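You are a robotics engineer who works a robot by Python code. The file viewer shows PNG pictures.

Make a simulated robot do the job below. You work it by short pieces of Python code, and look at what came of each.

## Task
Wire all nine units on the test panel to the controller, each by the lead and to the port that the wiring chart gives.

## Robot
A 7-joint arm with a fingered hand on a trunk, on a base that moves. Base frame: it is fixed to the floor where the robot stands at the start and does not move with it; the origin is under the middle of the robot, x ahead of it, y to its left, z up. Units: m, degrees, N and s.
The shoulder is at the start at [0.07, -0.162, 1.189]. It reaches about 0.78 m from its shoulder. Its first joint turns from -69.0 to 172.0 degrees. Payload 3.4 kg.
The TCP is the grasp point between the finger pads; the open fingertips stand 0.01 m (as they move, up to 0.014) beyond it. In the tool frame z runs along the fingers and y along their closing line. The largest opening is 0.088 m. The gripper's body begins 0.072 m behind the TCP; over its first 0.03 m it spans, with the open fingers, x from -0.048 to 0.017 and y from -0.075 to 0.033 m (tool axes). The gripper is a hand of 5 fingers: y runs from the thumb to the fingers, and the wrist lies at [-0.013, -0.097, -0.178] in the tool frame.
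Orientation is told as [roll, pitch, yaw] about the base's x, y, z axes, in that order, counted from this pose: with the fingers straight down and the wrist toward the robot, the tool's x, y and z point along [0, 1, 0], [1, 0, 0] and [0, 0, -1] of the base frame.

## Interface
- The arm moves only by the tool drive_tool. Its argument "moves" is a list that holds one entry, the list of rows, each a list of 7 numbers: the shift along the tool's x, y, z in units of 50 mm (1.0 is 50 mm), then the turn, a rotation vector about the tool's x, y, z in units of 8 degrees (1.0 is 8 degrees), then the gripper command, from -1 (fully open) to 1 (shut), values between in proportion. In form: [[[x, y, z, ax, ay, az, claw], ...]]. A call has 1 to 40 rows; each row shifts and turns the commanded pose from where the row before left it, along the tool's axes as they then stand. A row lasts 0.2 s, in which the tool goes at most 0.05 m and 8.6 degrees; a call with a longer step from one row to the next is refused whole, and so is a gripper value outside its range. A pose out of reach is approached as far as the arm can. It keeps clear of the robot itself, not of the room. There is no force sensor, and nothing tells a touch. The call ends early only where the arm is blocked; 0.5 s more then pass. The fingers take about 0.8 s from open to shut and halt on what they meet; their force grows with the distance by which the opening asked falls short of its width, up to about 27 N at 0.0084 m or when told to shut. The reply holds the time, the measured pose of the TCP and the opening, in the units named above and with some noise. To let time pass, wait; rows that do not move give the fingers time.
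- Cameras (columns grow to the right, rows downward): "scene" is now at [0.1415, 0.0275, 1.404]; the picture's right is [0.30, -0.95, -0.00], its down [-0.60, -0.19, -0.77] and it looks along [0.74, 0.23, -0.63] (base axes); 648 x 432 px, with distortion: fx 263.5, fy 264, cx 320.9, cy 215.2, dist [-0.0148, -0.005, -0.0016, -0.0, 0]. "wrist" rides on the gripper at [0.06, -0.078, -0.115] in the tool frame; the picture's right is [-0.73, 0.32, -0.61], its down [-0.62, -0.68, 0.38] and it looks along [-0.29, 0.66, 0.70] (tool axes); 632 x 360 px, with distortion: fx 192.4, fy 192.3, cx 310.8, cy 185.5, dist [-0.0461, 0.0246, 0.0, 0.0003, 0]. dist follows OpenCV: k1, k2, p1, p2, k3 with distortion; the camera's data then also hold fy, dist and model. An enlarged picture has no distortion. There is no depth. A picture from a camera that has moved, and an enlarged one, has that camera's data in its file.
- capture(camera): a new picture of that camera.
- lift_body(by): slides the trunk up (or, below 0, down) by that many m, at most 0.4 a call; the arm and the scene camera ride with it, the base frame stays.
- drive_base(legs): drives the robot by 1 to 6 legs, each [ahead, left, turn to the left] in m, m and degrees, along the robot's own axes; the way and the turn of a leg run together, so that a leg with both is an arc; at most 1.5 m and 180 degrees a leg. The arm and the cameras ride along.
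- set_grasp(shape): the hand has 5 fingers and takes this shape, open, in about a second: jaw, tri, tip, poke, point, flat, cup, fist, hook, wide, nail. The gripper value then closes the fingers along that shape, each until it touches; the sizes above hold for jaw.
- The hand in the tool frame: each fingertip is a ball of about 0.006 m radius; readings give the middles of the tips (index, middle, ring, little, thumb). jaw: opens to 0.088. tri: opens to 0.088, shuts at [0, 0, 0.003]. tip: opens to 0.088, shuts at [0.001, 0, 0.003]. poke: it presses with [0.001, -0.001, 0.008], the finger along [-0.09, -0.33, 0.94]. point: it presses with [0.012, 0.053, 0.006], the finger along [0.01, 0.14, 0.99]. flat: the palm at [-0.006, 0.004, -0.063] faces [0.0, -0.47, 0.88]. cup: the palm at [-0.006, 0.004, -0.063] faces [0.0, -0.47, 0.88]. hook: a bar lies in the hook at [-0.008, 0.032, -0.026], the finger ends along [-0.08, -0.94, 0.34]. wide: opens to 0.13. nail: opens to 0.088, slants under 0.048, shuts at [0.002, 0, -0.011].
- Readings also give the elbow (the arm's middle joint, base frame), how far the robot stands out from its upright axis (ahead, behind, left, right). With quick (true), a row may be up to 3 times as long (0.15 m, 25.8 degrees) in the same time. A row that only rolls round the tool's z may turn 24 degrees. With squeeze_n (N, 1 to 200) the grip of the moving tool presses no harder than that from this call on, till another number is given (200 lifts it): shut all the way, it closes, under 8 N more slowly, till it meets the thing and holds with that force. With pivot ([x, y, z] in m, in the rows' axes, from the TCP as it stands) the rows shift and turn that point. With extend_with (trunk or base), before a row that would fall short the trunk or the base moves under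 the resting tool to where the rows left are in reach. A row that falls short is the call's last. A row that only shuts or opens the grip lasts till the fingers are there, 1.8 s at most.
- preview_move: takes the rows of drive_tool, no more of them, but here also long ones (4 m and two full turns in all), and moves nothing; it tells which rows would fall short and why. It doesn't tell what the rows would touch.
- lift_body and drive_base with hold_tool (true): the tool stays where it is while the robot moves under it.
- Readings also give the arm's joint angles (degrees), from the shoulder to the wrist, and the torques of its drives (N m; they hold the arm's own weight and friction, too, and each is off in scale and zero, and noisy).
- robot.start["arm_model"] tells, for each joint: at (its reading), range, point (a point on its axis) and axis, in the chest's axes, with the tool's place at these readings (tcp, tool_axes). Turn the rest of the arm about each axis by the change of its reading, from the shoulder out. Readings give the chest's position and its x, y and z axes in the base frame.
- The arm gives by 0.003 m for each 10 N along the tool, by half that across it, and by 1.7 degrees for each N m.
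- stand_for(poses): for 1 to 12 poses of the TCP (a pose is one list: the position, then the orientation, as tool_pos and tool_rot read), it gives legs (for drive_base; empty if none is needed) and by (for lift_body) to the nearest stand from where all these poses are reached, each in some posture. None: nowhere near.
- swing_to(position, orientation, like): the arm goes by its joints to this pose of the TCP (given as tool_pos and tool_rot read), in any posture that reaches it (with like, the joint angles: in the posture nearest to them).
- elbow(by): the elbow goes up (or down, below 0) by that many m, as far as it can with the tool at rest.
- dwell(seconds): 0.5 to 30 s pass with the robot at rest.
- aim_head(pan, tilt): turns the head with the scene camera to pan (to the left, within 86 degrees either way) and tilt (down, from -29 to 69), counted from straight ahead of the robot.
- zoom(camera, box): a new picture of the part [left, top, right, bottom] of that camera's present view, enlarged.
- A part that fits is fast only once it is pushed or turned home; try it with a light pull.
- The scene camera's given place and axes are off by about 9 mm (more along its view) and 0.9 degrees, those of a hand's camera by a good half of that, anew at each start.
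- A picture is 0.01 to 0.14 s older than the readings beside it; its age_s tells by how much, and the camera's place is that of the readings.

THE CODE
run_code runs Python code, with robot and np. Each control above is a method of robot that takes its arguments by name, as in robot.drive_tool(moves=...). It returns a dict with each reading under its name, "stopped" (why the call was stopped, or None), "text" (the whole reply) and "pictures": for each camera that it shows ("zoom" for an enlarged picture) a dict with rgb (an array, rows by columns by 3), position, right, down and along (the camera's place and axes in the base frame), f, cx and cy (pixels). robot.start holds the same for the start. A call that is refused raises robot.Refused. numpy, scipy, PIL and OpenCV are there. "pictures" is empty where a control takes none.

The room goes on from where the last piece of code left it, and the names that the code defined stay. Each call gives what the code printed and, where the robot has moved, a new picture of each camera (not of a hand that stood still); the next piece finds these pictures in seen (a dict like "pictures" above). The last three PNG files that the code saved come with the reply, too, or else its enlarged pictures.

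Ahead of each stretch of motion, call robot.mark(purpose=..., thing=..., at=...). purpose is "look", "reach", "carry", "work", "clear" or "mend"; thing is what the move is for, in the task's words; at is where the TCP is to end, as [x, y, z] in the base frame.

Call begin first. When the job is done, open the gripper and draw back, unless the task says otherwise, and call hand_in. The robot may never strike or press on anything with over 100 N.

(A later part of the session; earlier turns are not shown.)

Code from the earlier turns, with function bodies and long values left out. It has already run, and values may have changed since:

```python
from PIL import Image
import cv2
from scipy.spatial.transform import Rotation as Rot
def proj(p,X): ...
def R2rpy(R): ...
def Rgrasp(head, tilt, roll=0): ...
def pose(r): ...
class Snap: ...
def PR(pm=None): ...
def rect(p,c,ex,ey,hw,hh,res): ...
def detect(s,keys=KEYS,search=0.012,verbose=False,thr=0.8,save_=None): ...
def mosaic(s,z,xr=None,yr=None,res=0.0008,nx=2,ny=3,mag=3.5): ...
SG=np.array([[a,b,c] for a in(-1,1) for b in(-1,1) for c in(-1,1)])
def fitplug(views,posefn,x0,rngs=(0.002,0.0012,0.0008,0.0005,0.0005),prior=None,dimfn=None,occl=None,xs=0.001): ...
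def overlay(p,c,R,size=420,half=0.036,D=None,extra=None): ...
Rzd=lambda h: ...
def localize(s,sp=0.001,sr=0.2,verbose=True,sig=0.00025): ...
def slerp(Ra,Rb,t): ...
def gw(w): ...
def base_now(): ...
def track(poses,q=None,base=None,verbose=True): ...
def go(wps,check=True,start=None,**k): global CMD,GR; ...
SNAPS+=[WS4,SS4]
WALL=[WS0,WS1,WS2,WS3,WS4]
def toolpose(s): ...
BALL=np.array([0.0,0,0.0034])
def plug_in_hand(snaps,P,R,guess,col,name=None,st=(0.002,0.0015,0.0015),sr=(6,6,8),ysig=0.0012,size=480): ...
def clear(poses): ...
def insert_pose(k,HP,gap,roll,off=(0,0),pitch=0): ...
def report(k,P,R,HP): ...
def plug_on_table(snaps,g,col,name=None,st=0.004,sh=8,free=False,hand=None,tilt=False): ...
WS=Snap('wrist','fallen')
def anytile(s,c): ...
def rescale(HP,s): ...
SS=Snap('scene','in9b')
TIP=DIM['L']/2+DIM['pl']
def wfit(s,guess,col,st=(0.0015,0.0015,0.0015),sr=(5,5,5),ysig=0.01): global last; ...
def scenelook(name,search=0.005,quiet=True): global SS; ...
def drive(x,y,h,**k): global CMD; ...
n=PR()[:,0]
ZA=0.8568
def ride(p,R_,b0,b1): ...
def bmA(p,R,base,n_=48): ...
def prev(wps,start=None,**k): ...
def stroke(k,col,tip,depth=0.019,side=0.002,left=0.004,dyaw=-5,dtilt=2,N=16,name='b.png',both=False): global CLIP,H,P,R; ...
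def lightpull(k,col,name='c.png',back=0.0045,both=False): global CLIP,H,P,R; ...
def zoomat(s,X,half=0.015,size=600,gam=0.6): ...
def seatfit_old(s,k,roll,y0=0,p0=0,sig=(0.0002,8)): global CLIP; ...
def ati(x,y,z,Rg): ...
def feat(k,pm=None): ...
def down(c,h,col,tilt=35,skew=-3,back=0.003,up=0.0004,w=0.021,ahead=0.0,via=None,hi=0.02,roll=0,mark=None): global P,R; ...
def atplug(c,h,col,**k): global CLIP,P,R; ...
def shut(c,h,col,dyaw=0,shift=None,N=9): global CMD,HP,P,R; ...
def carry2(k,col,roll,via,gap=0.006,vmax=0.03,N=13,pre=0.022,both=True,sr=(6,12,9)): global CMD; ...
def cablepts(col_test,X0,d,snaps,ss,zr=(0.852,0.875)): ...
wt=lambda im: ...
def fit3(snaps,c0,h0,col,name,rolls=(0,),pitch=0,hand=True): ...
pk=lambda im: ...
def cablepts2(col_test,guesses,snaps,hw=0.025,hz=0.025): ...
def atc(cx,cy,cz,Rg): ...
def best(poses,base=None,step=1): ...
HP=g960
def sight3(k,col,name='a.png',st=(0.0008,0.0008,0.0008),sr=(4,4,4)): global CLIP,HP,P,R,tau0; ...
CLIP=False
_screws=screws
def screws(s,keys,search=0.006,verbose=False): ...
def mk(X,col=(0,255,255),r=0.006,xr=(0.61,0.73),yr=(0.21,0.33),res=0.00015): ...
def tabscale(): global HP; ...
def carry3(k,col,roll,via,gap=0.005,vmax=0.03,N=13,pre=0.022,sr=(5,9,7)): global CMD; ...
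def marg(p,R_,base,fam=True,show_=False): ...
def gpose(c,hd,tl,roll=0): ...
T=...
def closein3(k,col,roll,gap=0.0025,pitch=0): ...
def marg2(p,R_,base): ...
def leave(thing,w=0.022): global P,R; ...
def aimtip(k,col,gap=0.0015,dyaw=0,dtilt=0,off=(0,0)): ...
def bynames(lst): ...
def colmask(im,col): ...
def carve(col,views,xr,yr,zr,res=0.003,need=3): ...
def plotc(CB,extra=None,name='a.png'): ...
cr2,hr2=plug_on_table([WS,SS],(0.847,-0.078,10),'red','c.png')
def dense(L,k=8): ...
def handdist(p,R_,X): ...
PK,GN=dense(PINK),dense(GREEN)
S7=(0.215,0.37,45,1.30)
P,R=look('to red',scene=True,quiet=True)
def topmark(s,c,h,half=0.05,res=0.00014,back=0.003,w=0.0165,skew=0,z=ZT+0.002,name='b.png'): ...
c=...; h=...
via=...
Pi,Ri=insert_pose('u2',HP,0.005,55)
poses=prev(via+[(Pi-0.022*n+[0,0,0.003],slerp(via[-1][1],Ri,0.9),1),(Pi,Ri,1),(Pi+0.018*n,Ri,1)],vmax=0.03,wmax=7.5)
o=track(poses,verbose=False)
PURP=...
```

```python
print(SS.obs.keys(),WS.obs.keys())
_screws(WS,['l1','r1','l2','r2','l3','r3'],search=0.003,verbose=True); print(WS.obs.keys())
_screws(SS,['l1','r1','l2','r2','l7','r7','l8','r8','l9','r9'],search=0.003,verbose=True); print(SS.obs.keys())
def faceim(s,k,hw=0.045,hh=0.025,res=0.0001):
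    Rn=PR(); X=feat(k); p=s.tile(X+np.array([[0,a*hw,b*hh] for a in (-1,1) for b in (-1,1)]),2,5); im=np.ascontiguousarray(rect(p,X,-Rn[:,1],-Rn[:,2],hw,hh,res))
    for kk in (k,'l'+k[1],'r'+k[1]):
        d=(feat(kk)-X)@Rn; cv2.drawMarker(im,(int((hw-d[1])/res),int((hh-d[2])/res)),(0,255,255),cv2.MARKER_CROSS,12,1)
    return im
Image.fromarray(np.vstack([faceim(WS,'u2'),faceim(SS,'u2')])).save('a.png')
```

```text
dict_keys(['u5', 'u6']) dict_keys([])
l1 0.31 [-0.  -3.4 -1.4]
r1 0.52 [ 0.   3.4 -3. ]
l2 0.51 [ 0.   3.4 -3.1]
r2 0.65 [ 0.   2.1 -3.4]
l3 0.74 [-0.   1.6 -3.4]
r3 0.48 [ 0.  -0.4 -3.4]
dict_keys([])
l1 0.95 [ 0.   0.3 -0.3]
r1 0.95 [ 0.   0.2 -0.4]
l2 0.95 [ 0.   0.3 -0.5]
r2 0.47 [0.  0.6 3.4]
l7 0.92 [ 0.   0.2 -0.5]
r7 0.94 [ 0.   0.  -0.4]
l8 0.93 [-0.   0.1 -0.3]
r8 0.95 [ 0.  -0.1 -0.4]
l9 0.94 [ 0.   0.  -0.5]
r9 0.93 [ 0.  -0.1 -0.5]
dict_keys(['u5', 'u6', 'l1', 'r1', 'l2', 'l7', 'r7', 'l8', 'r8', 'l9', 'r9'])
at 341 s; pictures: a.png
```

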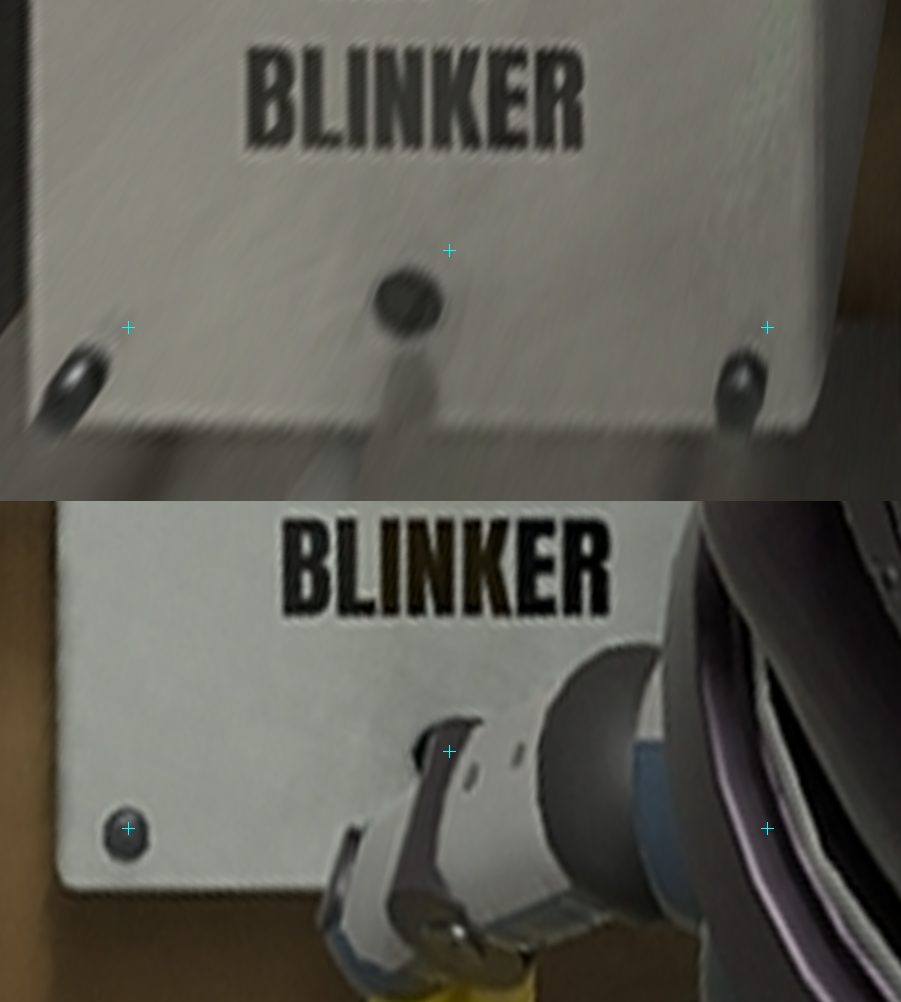

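```python
detect(WS,search=0.009,verbose=True); localize(WS,0.0012,0.12); localize(SS,0.001,0.1)
P,R=toolpose(WS); print(P,last['tool_pos']); CMD=(P.copy(),R.copy())
HP=plug_in_hand([WS,SS],P,R,rescale(HP,1.02),'yellow','a.png',(0.0008,0.0008,0.0008),(4,4,4)); tip=report('u2',P,R,HP)
def look(name,scene=True,search=0.005,quiet=False):
    global WS,SS
    WS=Snap('wrist',name); detect(WS,search=max(search,0.008)); WALL.append(WS)
    if len(WS.obs)<1:
        y=pose(last)[0][1]; screws(WS,[s_+str(i) for i in range(1,10) for s_ in 'lr' if abs(feat(s_+str(i))[1]-y)<0.16],search=0.004)
    if len(WS.obs)>=1: localize(WS,0.001,0.12,not quiet)
    else: print('wrist: no features')
    if len(WS.obs)>=3: SNAPS.append(WS)
    if scene: scenelook(name,search,quiet)
    P,R=toolpose(WS); print('tool',P,np.round(R2rpy(R),2),'cmd-true',np.round((CMD[0]-P)*1e3,1))
    return P,R
def scenelook(name,search=0.005,quiet=True):
    global SS
    SS=Snap('scene',name); detect(SS,search=search)
    if len(SS.obs)<5: _screws(SS,[s_+str(i) for i in range(1,10) for s_ in 'lr'],search=min(search,0.004)-0.001)
    if len(SS.obs)>=3: localize(SS,0.001,0.1,not quiet); SNAPS.append(SS)
def screws(s,keys,search=0.006,verbose=False): return _screws(s,keys,min(search,0.002),verbose)
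```

```text
p1 no 0.14
p2 no 0.33
p3 no 0.27
u1 no 0.64
u2 0.96 r 3.38 fr 0.96 sd 0.03 [ 0.   4.4 -5.6] True
u3 no 0.5
loc wrist 1 rms mrad 0.01 dpos [ 1.8 -1.5 -0.2] drot [-0.03 -0.03 -0.02]
loc scene 11 rms mrad 0.07 dpos [ 0.1 -0.3  0.1] drot [ 0.   -0.01  0.  ]
[0.8214 0.53   0.9857] [0.8221, 0.5312, 0.9858]
in hand c [ 2.  -1.5  4.7] tip [20.9 -1.5 17.1] roll,pitch,yaw vs nominal [-1.9 -1.9  0.1] [(86, 180), (33, 123)] | index,thumb in plug [ -1.6 -10.6   0.5] [-1.5 10.6  2.8]
tip rel u2 (in,left,up) mm [-3.16 -0.53 -0.36] axis yaw -2.8, up -0.3 deg
at 341 s; pictures: a.png
```

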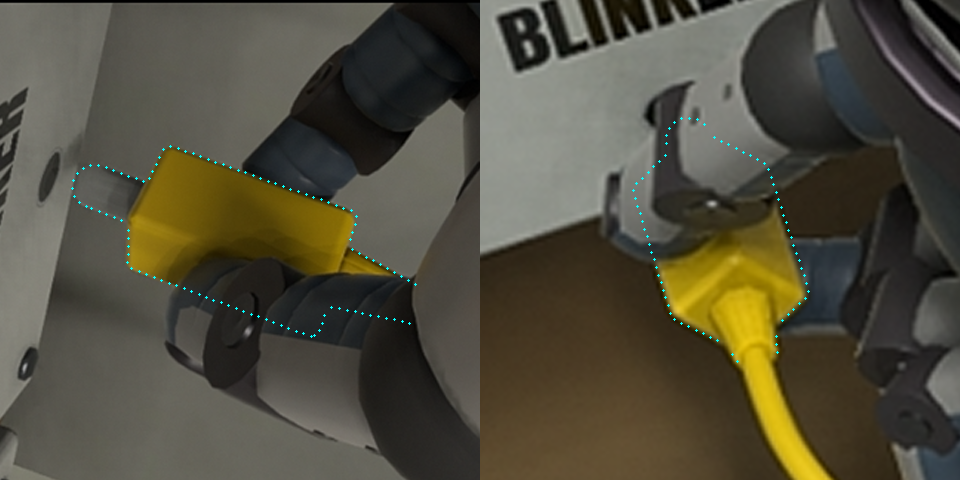

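```python
tip,F=stroke('u2','yellow',tip,depth=0.020,side=0.0035,left=0.001,dyaw=-1,dtilt=3,both=False)
```

```text
clear of panel 20.5 mm (part 0, row 0), of table 106.1 mm
{'t': 343.6, 'tool_pos': [0.8381, 0.5315, 0.9862], 'tool_rot': [33.6, 54.9, -91.5], 'width': 0.0063, 'stopped': None, 'joint angles': [29.3, 45.9, -20.0, 83.5, 41.0, -72.7, 157.7]}
   err mm [-6.1 -2.4 -2.6] deg [-0.43  0.19  0.29]
[0.0011, 0.0091, 0.0031] [-0.0006, -0.0095, 0.0017] force [12.6  3.2  1.8]
wrist: no features
tool [0.8396 0.5316 0.9873] [ 33.35  54.94 -91.49] cmd-true [4.6 2.3 1.4]
in hand c [-2.9  1.   3.9] tip [14.9 -0.2 17.8] roll,pitch,yaw vs nominal [0.2 2.9 3.1] [(57, 148)] | index,thumb in plug [ 2.3 -8.2  3.1] [ 1.1 10.5  3.1]
tip rel u2 (in,left,up) mm [10.74  1.56 -1.82] axis yaw 0.4, up -0.1 deg
tip rel u2 (in,left,up) mm [10.53  0.62  0.24] axis yaw 0.4, up -0.1 deg
at 344 s; pictures: scene, wrist, b.png
```

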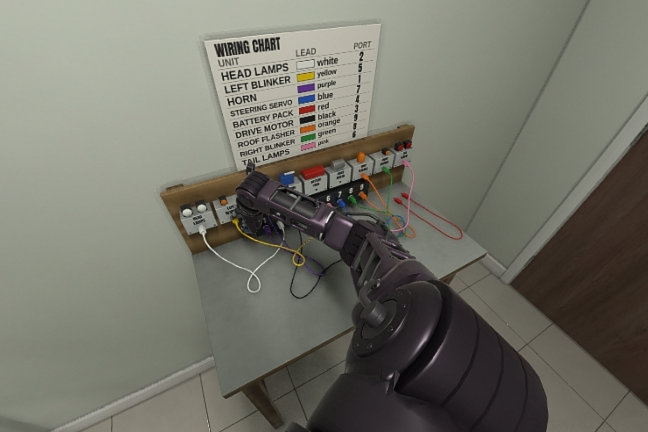

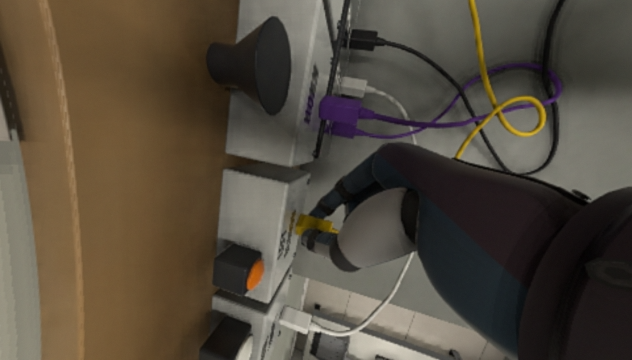

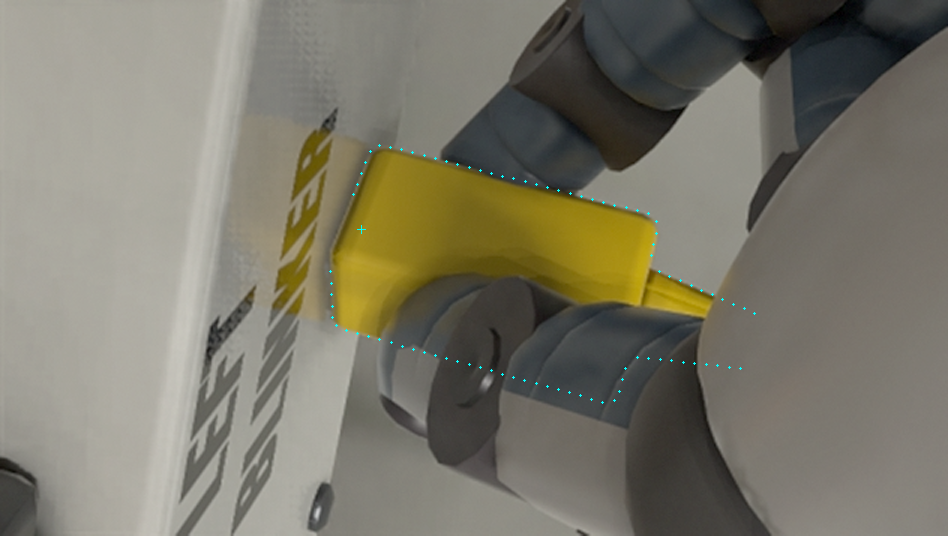

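```python
CMD=(CMD[0],CMD[1]); P=np.array(last['tool_pos'])+[0.0,0,0]
F=lightpull('u2','yellow',back=0.0065,both=True)
```

```text
{'t': 344.9, 'tool_pos': [0.8359, 0.5312, 0.9859], 'tool_rot': [34.5, 55.1, -90.9], 'width': 0.006, 'stopped': None, 'joint angles': [27.1, 46.6, -19.2, 86.4, 40.6, -72.5, 159.2]}
   err mm [ 4.2  1.1 -0.3] deg [-0.24 -0.33  0.15]
pull force [-4.6 -1.5 -0.9] [0.0017, 0.0079, 0.0043] [0.0028, -0.01, 0.0022]
wrist: no features
loc scene 15 rms mrad 0.07 dpos [ 0.  -0.4  0.1] drot [ 0.   -0.01  0.01]
tool [0.8341 0.531  0.9864] [ 34.32  55.09 -90.89] cmd-true [-2.4 -0.9 -0.2]
in hand c [ 0.3 -0.1  6.2] tip [18.2 -0.4 20.1] roll,pitch,yaw vs nominal [5.3 2.9 0.6] [(58, 145)] | index,thumb in plug [-0.2 -7.8  3.1] [-0.4 10.3  3.7]
in hand c [ 1.2 -1.4  4.4] tip [17.5 -0.2 20. ] roll,pitch,yaw vs nominal [ 6.2  8.7 -2.9] [(52, 145), (30, 103)] | index,thumb in plug [ 0.8 -9.1  1.5] [-0.8  8.9  1.7]
tip rel u2 (in,left,up) mm [ 8.76  1.26 -2.66] axis yaw 1.5, up -7.7 deg
tip rel u2 (in,left,up) mm [ 8.52  0.5  -1.03] axis yaw 1.5, up -7.7 deg
at 345 s; pictures: scene, wrist, c.png
```

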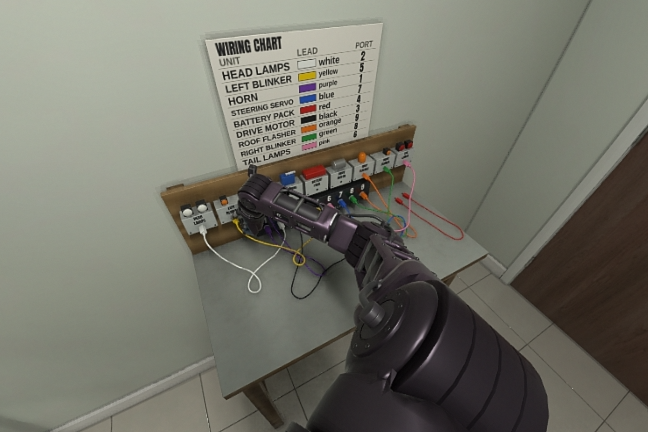

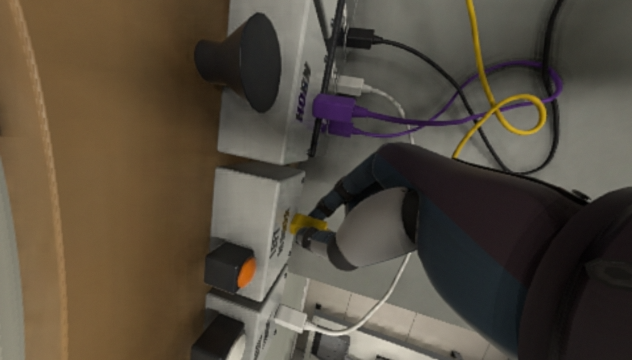

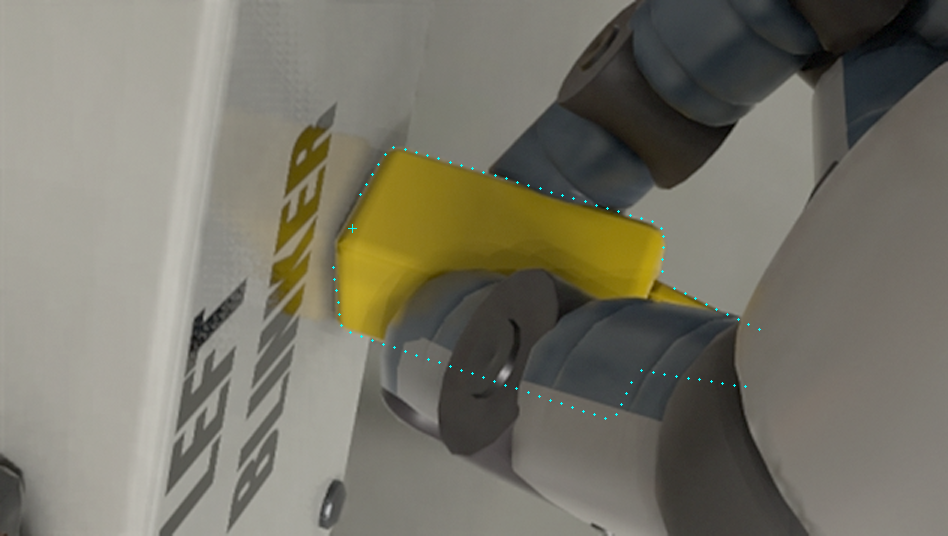

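```python
Pw,Rw_=np.array([0.515,0.03,1.0]),Rgrasp(18,34,0)
b0=base_now(); print(ride(Pw,Rw_,b0,S7)[0],marg2(Pw,Rw_,b0))
P1=P-0.03*R[:,2]-0.015*n+[0,0,0.006]
wp=[(P1,R,gw(0.022)),(np.array([0.755,0.46,1.045]),Rgrasp(15,33,48),gw(0.022)),(np.array([0.63,0.25,1.03]),Rgrasp(22,34,22),gw(0.022)),(Pw,Rw_,gw(0.022))]
poses=prev(wp,vmax=0.048,wmax=8); clear(poses); o=track(poses,verbose=False); print([round(x[0]) if x else None for x in o]); print([handdist(p,R_,PURP)[0] for p,R_ in poses])
```

```text
[ 0.684  -0.0394  1.    ] 26
15 every row is in reach

clear of panel 44.1 mm (part 0, row 0), of table 118.3 mm
[7, 8, 12, 17, 17, 11, 9, 8, 8, 8, 11, 14, 17, 21, 22]
[30, 43, 55, 67, 89, 119, 147, 165, 183, 206, 235, 269, 306, 335, 351]
at 345 s; pictures: scene, wrist
```

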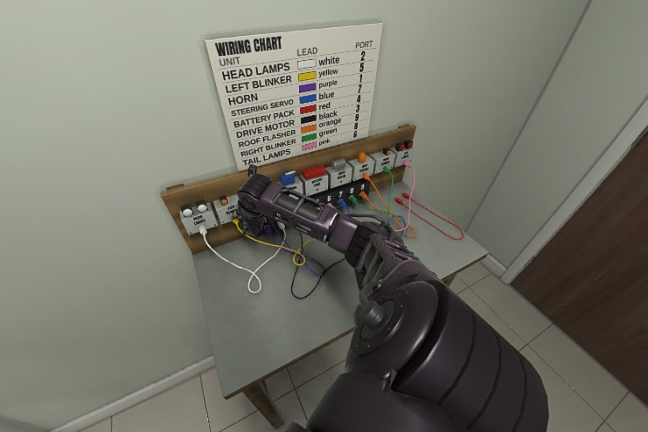

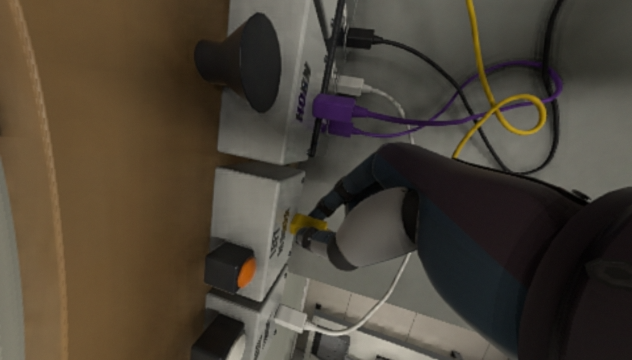

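```python
leave('yellow plug in LEFT BLINKER')
robot.mark(purpose='reach',thing='red lead',at=list(map(float,T['red'][0])))
go(wp,start=(P,R),vmax=0.048,wmax=8)
scenelook('after u2'); Sa=SS
Image.fromarray(mosaic(SS,ZA,(0.48,0.88),(-0.05,0.65),res=0.0006)).save('a.png')
drive(*S7[:3])
P,R=look('S7',scene=True,search=0.012,quiet=False)
print(last['joint angles'])
```

```text
{'t': 346.2, 'tool_pos': [0.8319, 0.5298, 0.9853], 'tool_rot': [33.9, 55.0, -91.3], 'width': 0.0218, 'stopped': None, 'joint angles': [26.8, 46.8, -19.2, 86.7, 40.7, -72.7, 159.4]}
{'t': 350.6, 'tool_pos': [0.5153, 0.0294, 0.9989], 'tool_rot': [34.2, 0.5, -72.0], 'width': 0.0217, 'stopped': None, 'joint angles': [-48.4, 14.5, 80.4, 105.7, 45.8, -54.2, 56.2]}
   err mm [ 0.3 -0.6 -1.1] deg [ 0.54 -0.04 -0.  ]
{'t': 352.9, 'tool_pos': [0.6875, -0.0392, 0.9986], 'tool_rot': [34.3, 0.1, -58.7], 'width': 0.0217, 'stopped': None, 'joint angles': [-48.4, 14.4, 80.5, 105.7, 45.7, -53.9, 56.0]}
base [0.215, 0.3696, 45.3]
loc wrist 5 rms mrad 0.26 dpos [-1.8  0.7  0.9] drot [-0.04  0.02 -0.02]
loc scene 22 rms mrad 0.14 dpos [-0.4 -0.1  0.2] drot [-0.01 -0.    0.01]
tool [ 0.6865 -0.0384  0.9999] [ 34.13   0.25 -58.67] cmd-true [ 1.  -0.8 -1.3]
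[-48.4, 14.4, 80.5, 105.7, 45.7, -53.9, 56.0]
at 353 s; pictures: scene, wrist, a.png
```

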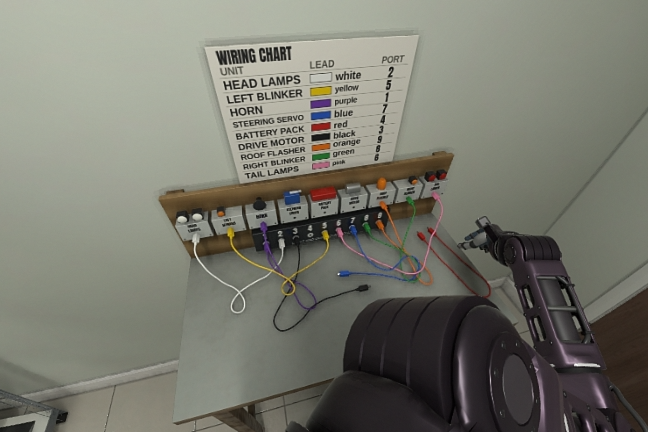

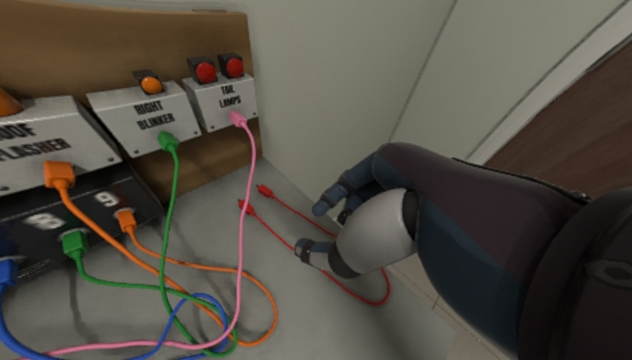

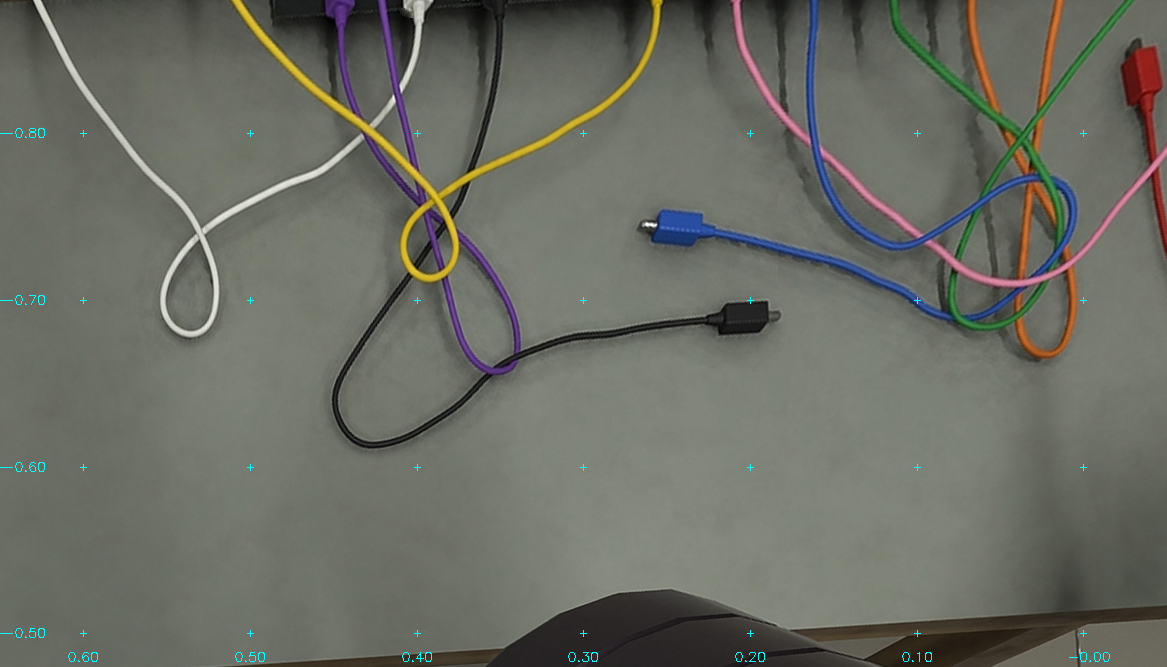

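```python
ims=[]
for k in ('u7','u8','u9'):
    ims.append(np.vstack([zoomat(WS,feat(k)-0.013*n,0.028,450),zoomat(SS,feat(k)-0.013*n,0.028,450)]))
Image.fromarray(np.hstack(ims)).save('a.png')
for k,r in (('u1',55),('u2',55),('u3',50),('u7',20),('u8',30),('u9',30)):
    zoomat(SS,feat(k)-0.013*n,0.028,100); print(k,seatfit_old(SS,k,r))
VS2=bynames([('wrist','yellow home u2'),('wrist','yellow pre u2'),('scene','after u2'),('scene','S7')]); print(len(VS2))
Y3=carve('yellow',VS2,(0.66,0.86),(0.24,0.56),(0.85,1.0),res=0.002,need=3)
for y in np.arange(0.27,0.42,0.015):
    m=(np.abs(Y3[:,1]-y)<0.003)&(Y3[:,0]>0.74)
    if m.any(): print(round(y,3),m.sum(),np.round(np.median(Y3[m],0),3),np.round(Y3[m].std(0),3))
```

```text
u1 (np.float64(9.5), array([61. ,  2.1, -1. ]), [(105, 117)])
u2 (np.float64(9.4), array([65.9,  1.3,  1.3]), [(107, 111)])
u3 (np.float64(9.4), array([58.8,  1.2, -0.6]), [(107, 110)])
u7 (np.float64(9.5), array([41.1,  1.2, -0.2]), [(120, 121)])
u8 (np.float64(9.4), array([45.5,  2.1, -4.3]), [(105, 119)])
u9 (np.float64(9.4), array([31.6,  0.3, -3.6]), [(112, 127)])
4
at 353 s; pictures: a.png
```

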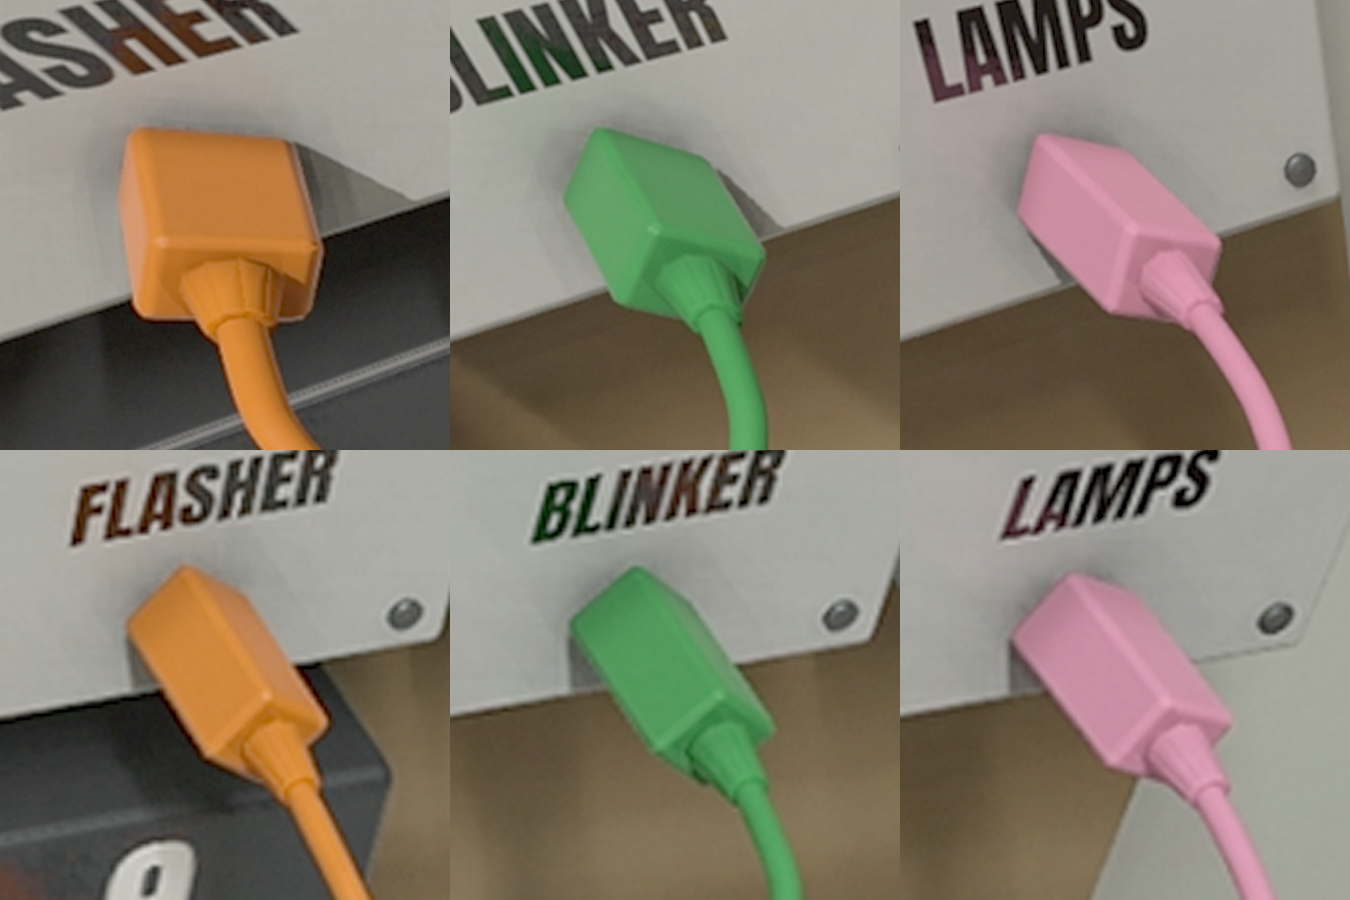

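```python
def seatfit2(snaps,k,roll,name=None,lat=0.0004):
    global CLIP
    Rn=PR(); V=[]
    for s in snaps:
        try: V.append(s.tile(feat(k)-0.015*n+0.022*SG,2,6))
        except Exception as e:
            v=anytile(s,feat(k)-0.015*n)
            if v is not None: V.append(v)
    CLIP=True
    def pf(x):
        Rw=Rn@Rot.from_euler('xyz',x[3:6]*20).as_matrix(); return feat(k)+Rn@[0,x[1],x[2]]+Rw[:,0]*(x[0]-TIP),Rw
    best=None
    for y0,p0 in ((0,0),(-4,-2),(3,0)):
        x0=np.r_[0.0094,0,0,np.radians([roll,p0,y0])/20]
        x,q=fitplug(V,pf,x0,rngs=(0.0012,0.0008,0.0005,0.0004),prior=lambda x:np.r_[x[1:3]/lat,(x[0]-0.0095)/0.001])
        sc=sum(a for a,b in q)
        if best is None or sc>best[2]: best=(x,q,sc)
    x,q,_=best; c_,Rw=pf(x); im=np.vstack([overlay(v,c_,Rw,400,0.026) for v in V]); CLIP=False
    print(k,'depth,left,up',np.round(x[:3]*1e3,2),'roll,pitch,yaw',np.round(np.degrees(x[3:]*20),1),q); return im
ims=[seatfit2([WS,SS],k,r) for k,r in (('u7',41),('u8',45),('u9',32))]
Image.fromarray(np.hstack(ims)).save('a.png')
ims=[seatfit2([WS,SS],k,r) for k,r in (('p8',20),('p9',20))]
Image.fromarray(np.hstack(ims)).save('b.png')
ims=[seatfit2([SS],k,r) for k,r in (('p1',20),('p2',20),('p5',22),('p6',20),('p7',20))]
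Image.fromarray(np.hstack(ims)).save('c.png')
```

```text
u7 depth,left,up [9.37 0.44 0.44] roll,pitch,yaw [40.1  0.1  0.9] [(86, 118), (120, 120)]
u8 depth,left,up [9.28 0.49 0.11] roll,pitch,yaw [43.2  1.3 -3.1] [(88, 114), (97, 121)]
u9 depth,left,up [8.11 0.56 0.5 ] roll,pitch,yaw [31.4  1.4 -4.5] [(80, 111), (112, 125)]
p8 depth,left,up [8.67 0.41 0.41] roll,pitch,yaw [ 6.9  1.  -0.5] [(126, 133), (119, 120)]
p9 depth,left,up [8.97 0.44 0.44] roll,pitch,yaw [23.3 -0.4  0.2] [(91, 127), (122, 125)]
p1 depth,left,up [ 8.92  0.44 -0.09] roll,pitch,yaw [23.8  1.7 -0.3] [(112, 120)]
p2 depth,left,up [ 8.72  0.48 -0.21] roll,pitch,yaw [27.6  1.1 -1.4] [(117, 117)]
p5 depth,left,up [ 9.01 -0.02 -0.25] roll,pitch,yaw [28.3  3.3 -1.3] [(113, 114)]
p6 depth,left,up [ 9.   -0.05 -0.15] roll,pitch,yaw [7.3 1.1 0. ] [(108, 120)]
p7 depth,left,up [ 9.24  0.04 -0.11] roll,pitch,yaw [18.   1.  -0.3] [(118, 120)]
at 353 s; pictures: a.png, b.png, c.png
```

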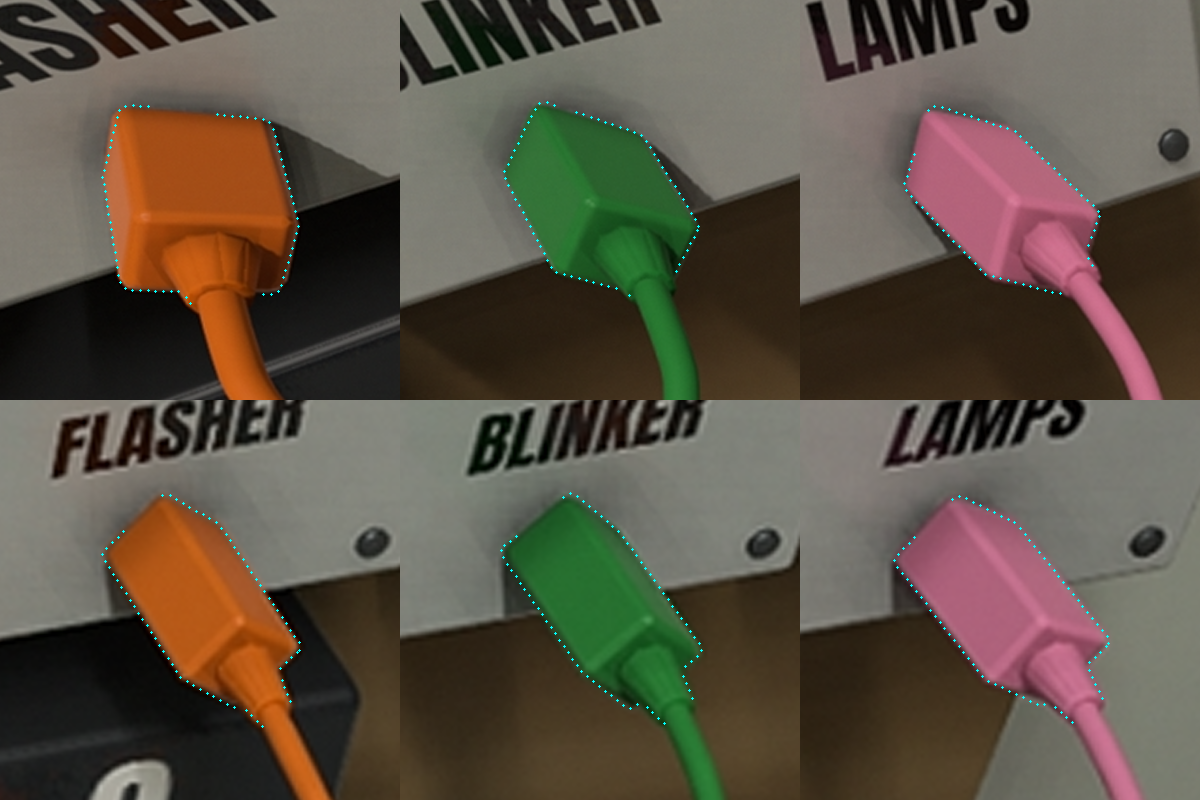

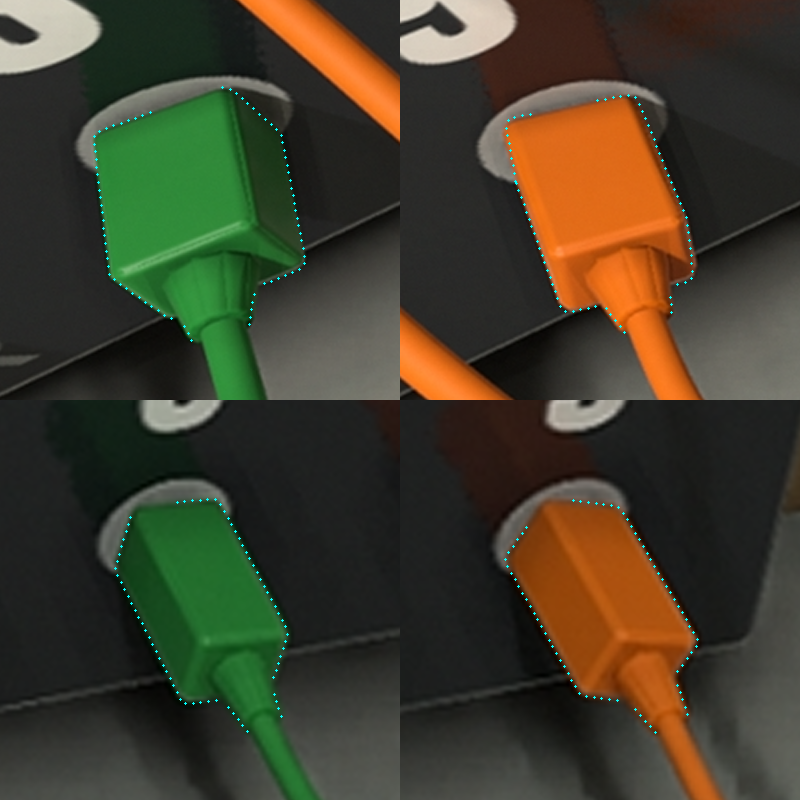

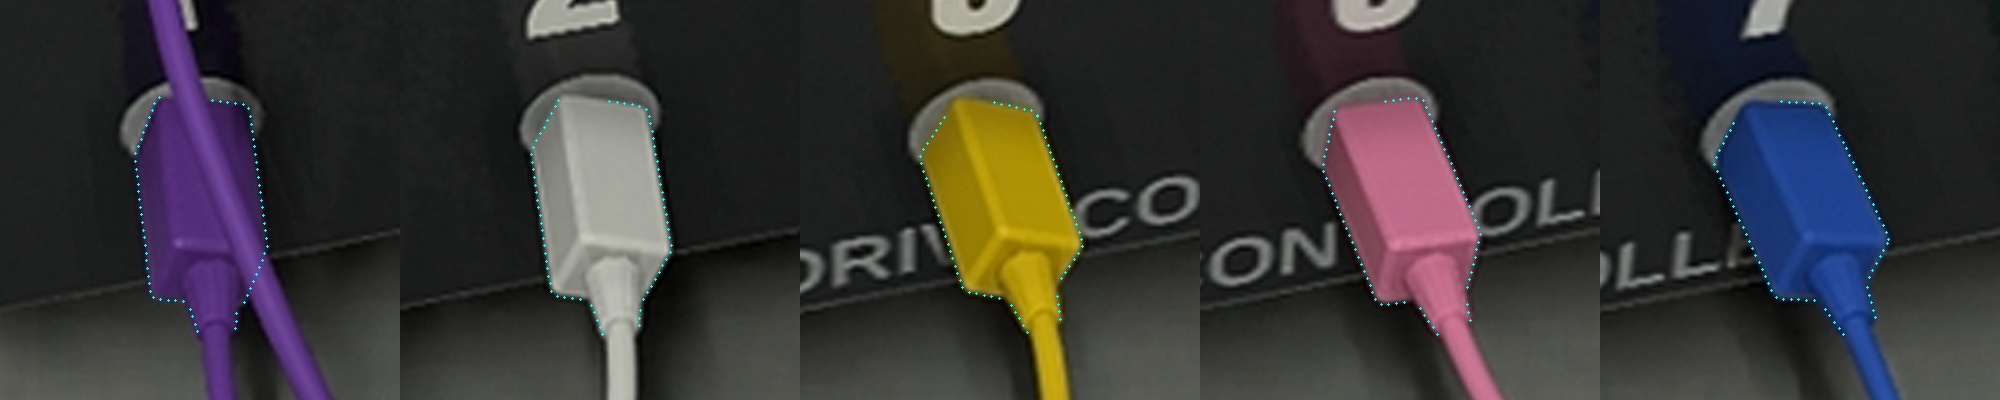

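```python
print(WS.obs.keys())
_screws(WS,['l7','r7','l8','r8','l9','r9'],search=0.003,verbose=True); print(WS.obs.keys())
_screws(SS,['l7','r7','l8','r8','l9','r9'],search=0.003,verbose=True)
keep=dict(WS.obs); WS.obs={k:v for k,v in WS.obs.items() if k[1] in '6789'}; localize(WS,0.002,0.3)
keepS=dict(SS.obs); SS.obs={k:v for k,v in SS.obs.items() if k[1] in '6789'}; localize(SS,0.001,0.2)
ims=[seatfit2([WS,SS],k,r) for k,r in (('u7',41),('u8',45),('u9',32))]
for k,r in (('u7',41),('u8',45),('u9',32)): seatfit2([WS],k,r,lat=0.0002); seatfit2([SS],k,r,lat=0.0002)
Image.fromarray(np.hstack(ims)).save('a.png')
```

```text
dict_keys(['r7', 'l8', 'r8', 'l9', 'r9'])
r7 0.94 [0. 0. 0.]
l8 0.93 [-0.   0.1 -0.1]
r8 0.94 [-0.  -0.2 -0.1]
l9 0.93 [-0.   0.1  0. ]
r9 0.94 [0. 0. 0.]
dict_keys(['r7', 'l8', 'r8', 'l9', 'r9'])
l7 0.92 [ 0.  -0.1  0. ]
r7 0.93 [0. 0. 0.]
l8 0.93 [-0.   0.1  0. ]
r8 0.93 [-0.   0.1  0.1]
l9 0.92 [0.  0.3 0.1]
r9 0.92 [ 0.  -0.1  0.2]
loc wrist 5 rms mrad 0.38 dpos [-1.7  0.7  0.9] drot [-0.03  0.01 -0.02]
loc scene 9 rms mrad 0.12 dpos [-0.4  0.3  0.4] drot [-0.   -0.   -0.03]
u7 depth,left,up [9.54 0.44 0.38] roll,pitch,yaw [40.2  0.1  0.9] [(85, 118), (119, 120)]
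u8 depth,left,up [9.31 0.49 0.05] roll,pitch,yaw [43.1  1.5 -3. ] [(90, 114), (104, 121)]
u9 depth,left,up [8.16 0.58 0.48] roll,pitch,yaw [31.3  1.  -4.1] [(82, 110), (117, 125)]
u7 depth,left,up [9.57 0.45 0.37] roll,pitch,yaw [40.   0.1  0.9] [(86, 118)]
u7 depth,left,up [ 9.7   0.07 -0.07] roll,pitch,yaw [41.   0.8  0.1] [(120, 121)]
u8 depth,left,up [ 9.55  0.49 -0.23] roll,pitch,yaw [40.5  1.8 -2.9] [(91, 110)]
u8 depth,left,up [ 8.92  0.08 -0.1 ] roll,pitch,yaw [45.5  3.5 -5.2] [(111, 119)]
u9 depth,left,up [ 9.97  0.19 -0.4 ] roll,pitch,yaw [29.3 -0.2 -3. ] [(98, 112)]
u9 depth,left,up [ 8.15 -0.08 -0.02] roll,pitch,yaw [31.4  2.9 -6.2] [(119, 123)]
at 353 s; pictures: a.png
```

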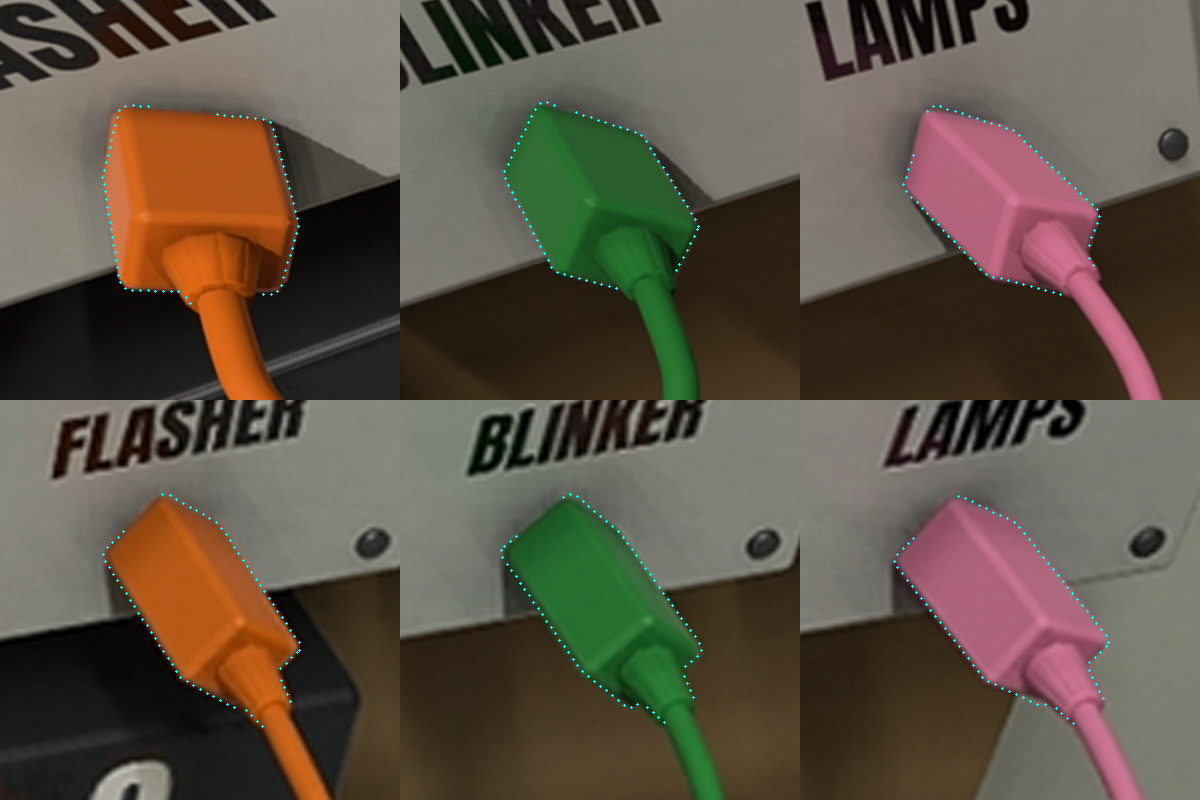

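```python
WS.obs=keep; localize(WS,0.001,0.12,False)
c,h=plug_on_table([WS,SS],(cr2[0],cr2[1],hr2),'red','a.png',free=True,tilt=True)
sk,tl=12,35
Rg=Rgrasp(h+sk,tl); Pg=np.array([c[0],c[1],ZA])+Rzd(h)@[-0.003,0,0.0004]-Rg@BALL
via=[(np.array([0.715,-0.12,0.935]),Rgrasp(34,35),gw(0.022)),(np.array([0.795,-0.108,0.885]),Rgrasp(31,35),gw(0.022))]
poses=prev(via+[(Pg+[-0.003,0,0.014],Rg,gw(0.022)),(Pg,Rg,gw(0.022))],vmax=0.028,wmax=7.5); clear(poses); o=track(poses,verbose=False); print([round(x[0]) if x else None for x in o]); print([handdist(p,R_,PK) for p,R_ in poses])
def drawline(s,X,name,half=0.14,cen=None):
    p=s.tile(X,20,4); im=np.ascontiguousarray(p['rgb'].copy())
    for uv in proj(p,X): cv2.circle(im,(int(uv[0]),int(uv[1])),2,(0,255,255),-1)
    return im
a_,b_=drawline(WS,PK[::3],''),drawline(SS,PK[::3],'')
Image.fromarray(a_).save('b.png'); Image.fromarray(b_).save('c.png')
```

```text
plug [ 0.8461 -0.0778  0.8565] [-3.2  0.4 15.4] [(144, 153), (149, 171)]
12 every row is in reach

clear of panel 43.6 mm (part 0, row 11), of table 2.1 mm
[22, 25, 27, 29, 31, 35, 38, 41, 43, 43, 39, 33]
[(90, 0), (92, 0), (96, 0), (99, 0), (96, 0), (87, 0), (78, 1), (64, 1), (46, 1), (22, 1), (10, 1), (11, 7)]
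at 353 s; pictures: scene, wrist, a.png, b.png, c.png
```

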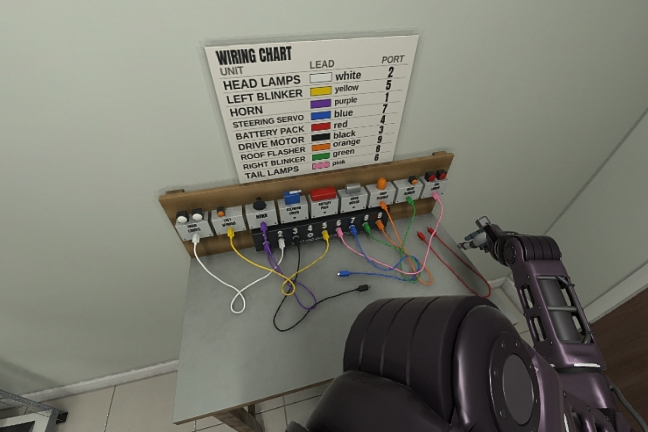

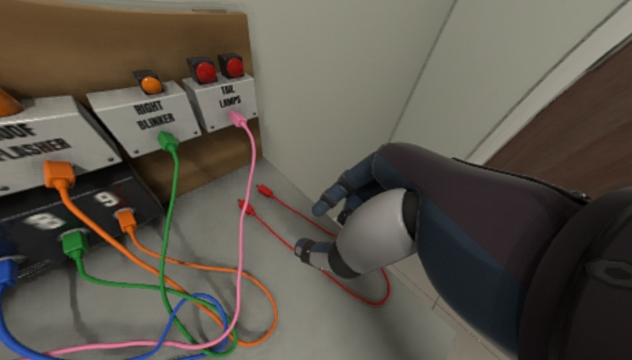

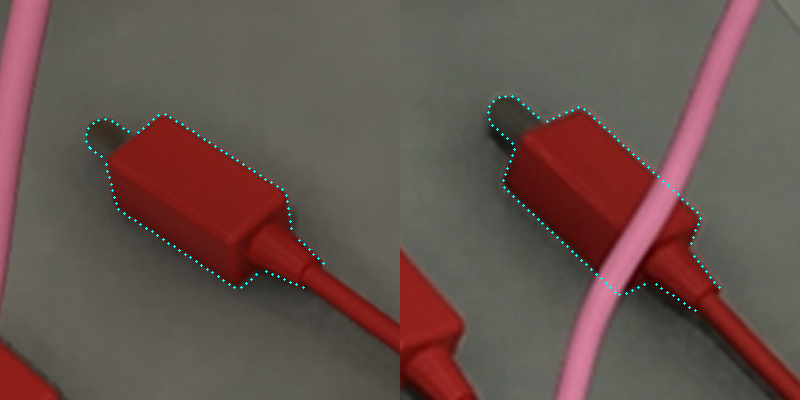

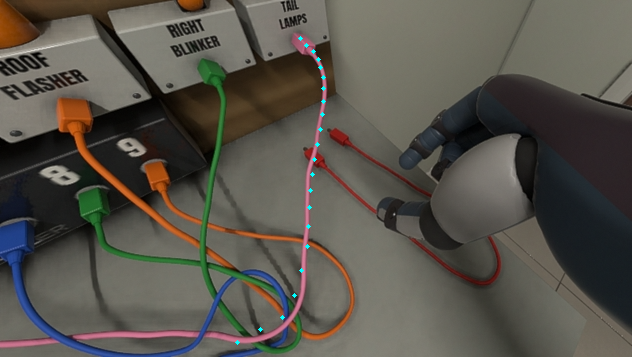

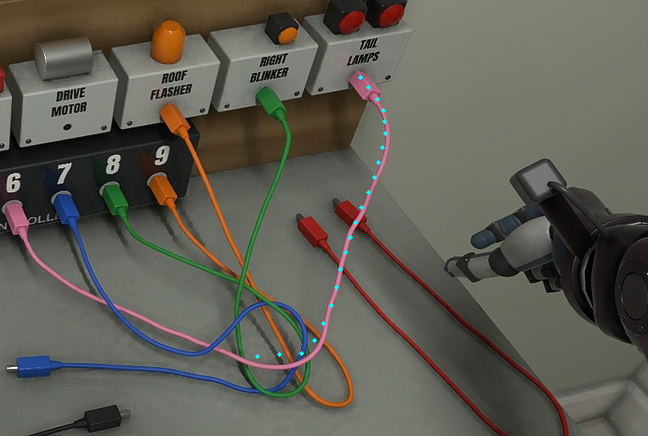

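```python
c,h,f=down(c,h,'red',tilt=35,skew=12,back=0.003,up=0.0005,w=0.022,hi=0.014,via=via)
Image.fromarray(zoomat(WS,feat('u9')-0.013*n,0.028,700)).save('c.png') if WS.inview(feat('u9')) else None
```

```text
clear of panel 43.6 mm (part 0, row 7), of table 2.2 mm
{'t': 355.6, 'tool_pos': [0.8442, -0.0807, 0.8601], 'tool_rot': [35.2, 0.0, -62.6], 'width': 0.0217, 'stopped': None, 'joint angles': [-18.5, 44.2, 61.3, 34.8, 55.3, -23.6, 28.6]}
   err mm [ 2.7 -1.2  0. ] deg [ 0.09 -0.18  0.02]
wrist: no features
tool [ 0.8433 -0.0803  0.86  ] [ 35.19  -0.02 -62.51] cmd-true [-1.8  0.8  0. ]
plug [ 0.8462 -0.0774  0.8568] [ 0.   0.  15.5] [(89, 174)]
index,thumb [[  2.4 -17.9   0. ]
 [ -6.6  15.6   1.6]] skew 12.0
at 356 s; pictures: scene, wrist, a.png, b.png
```

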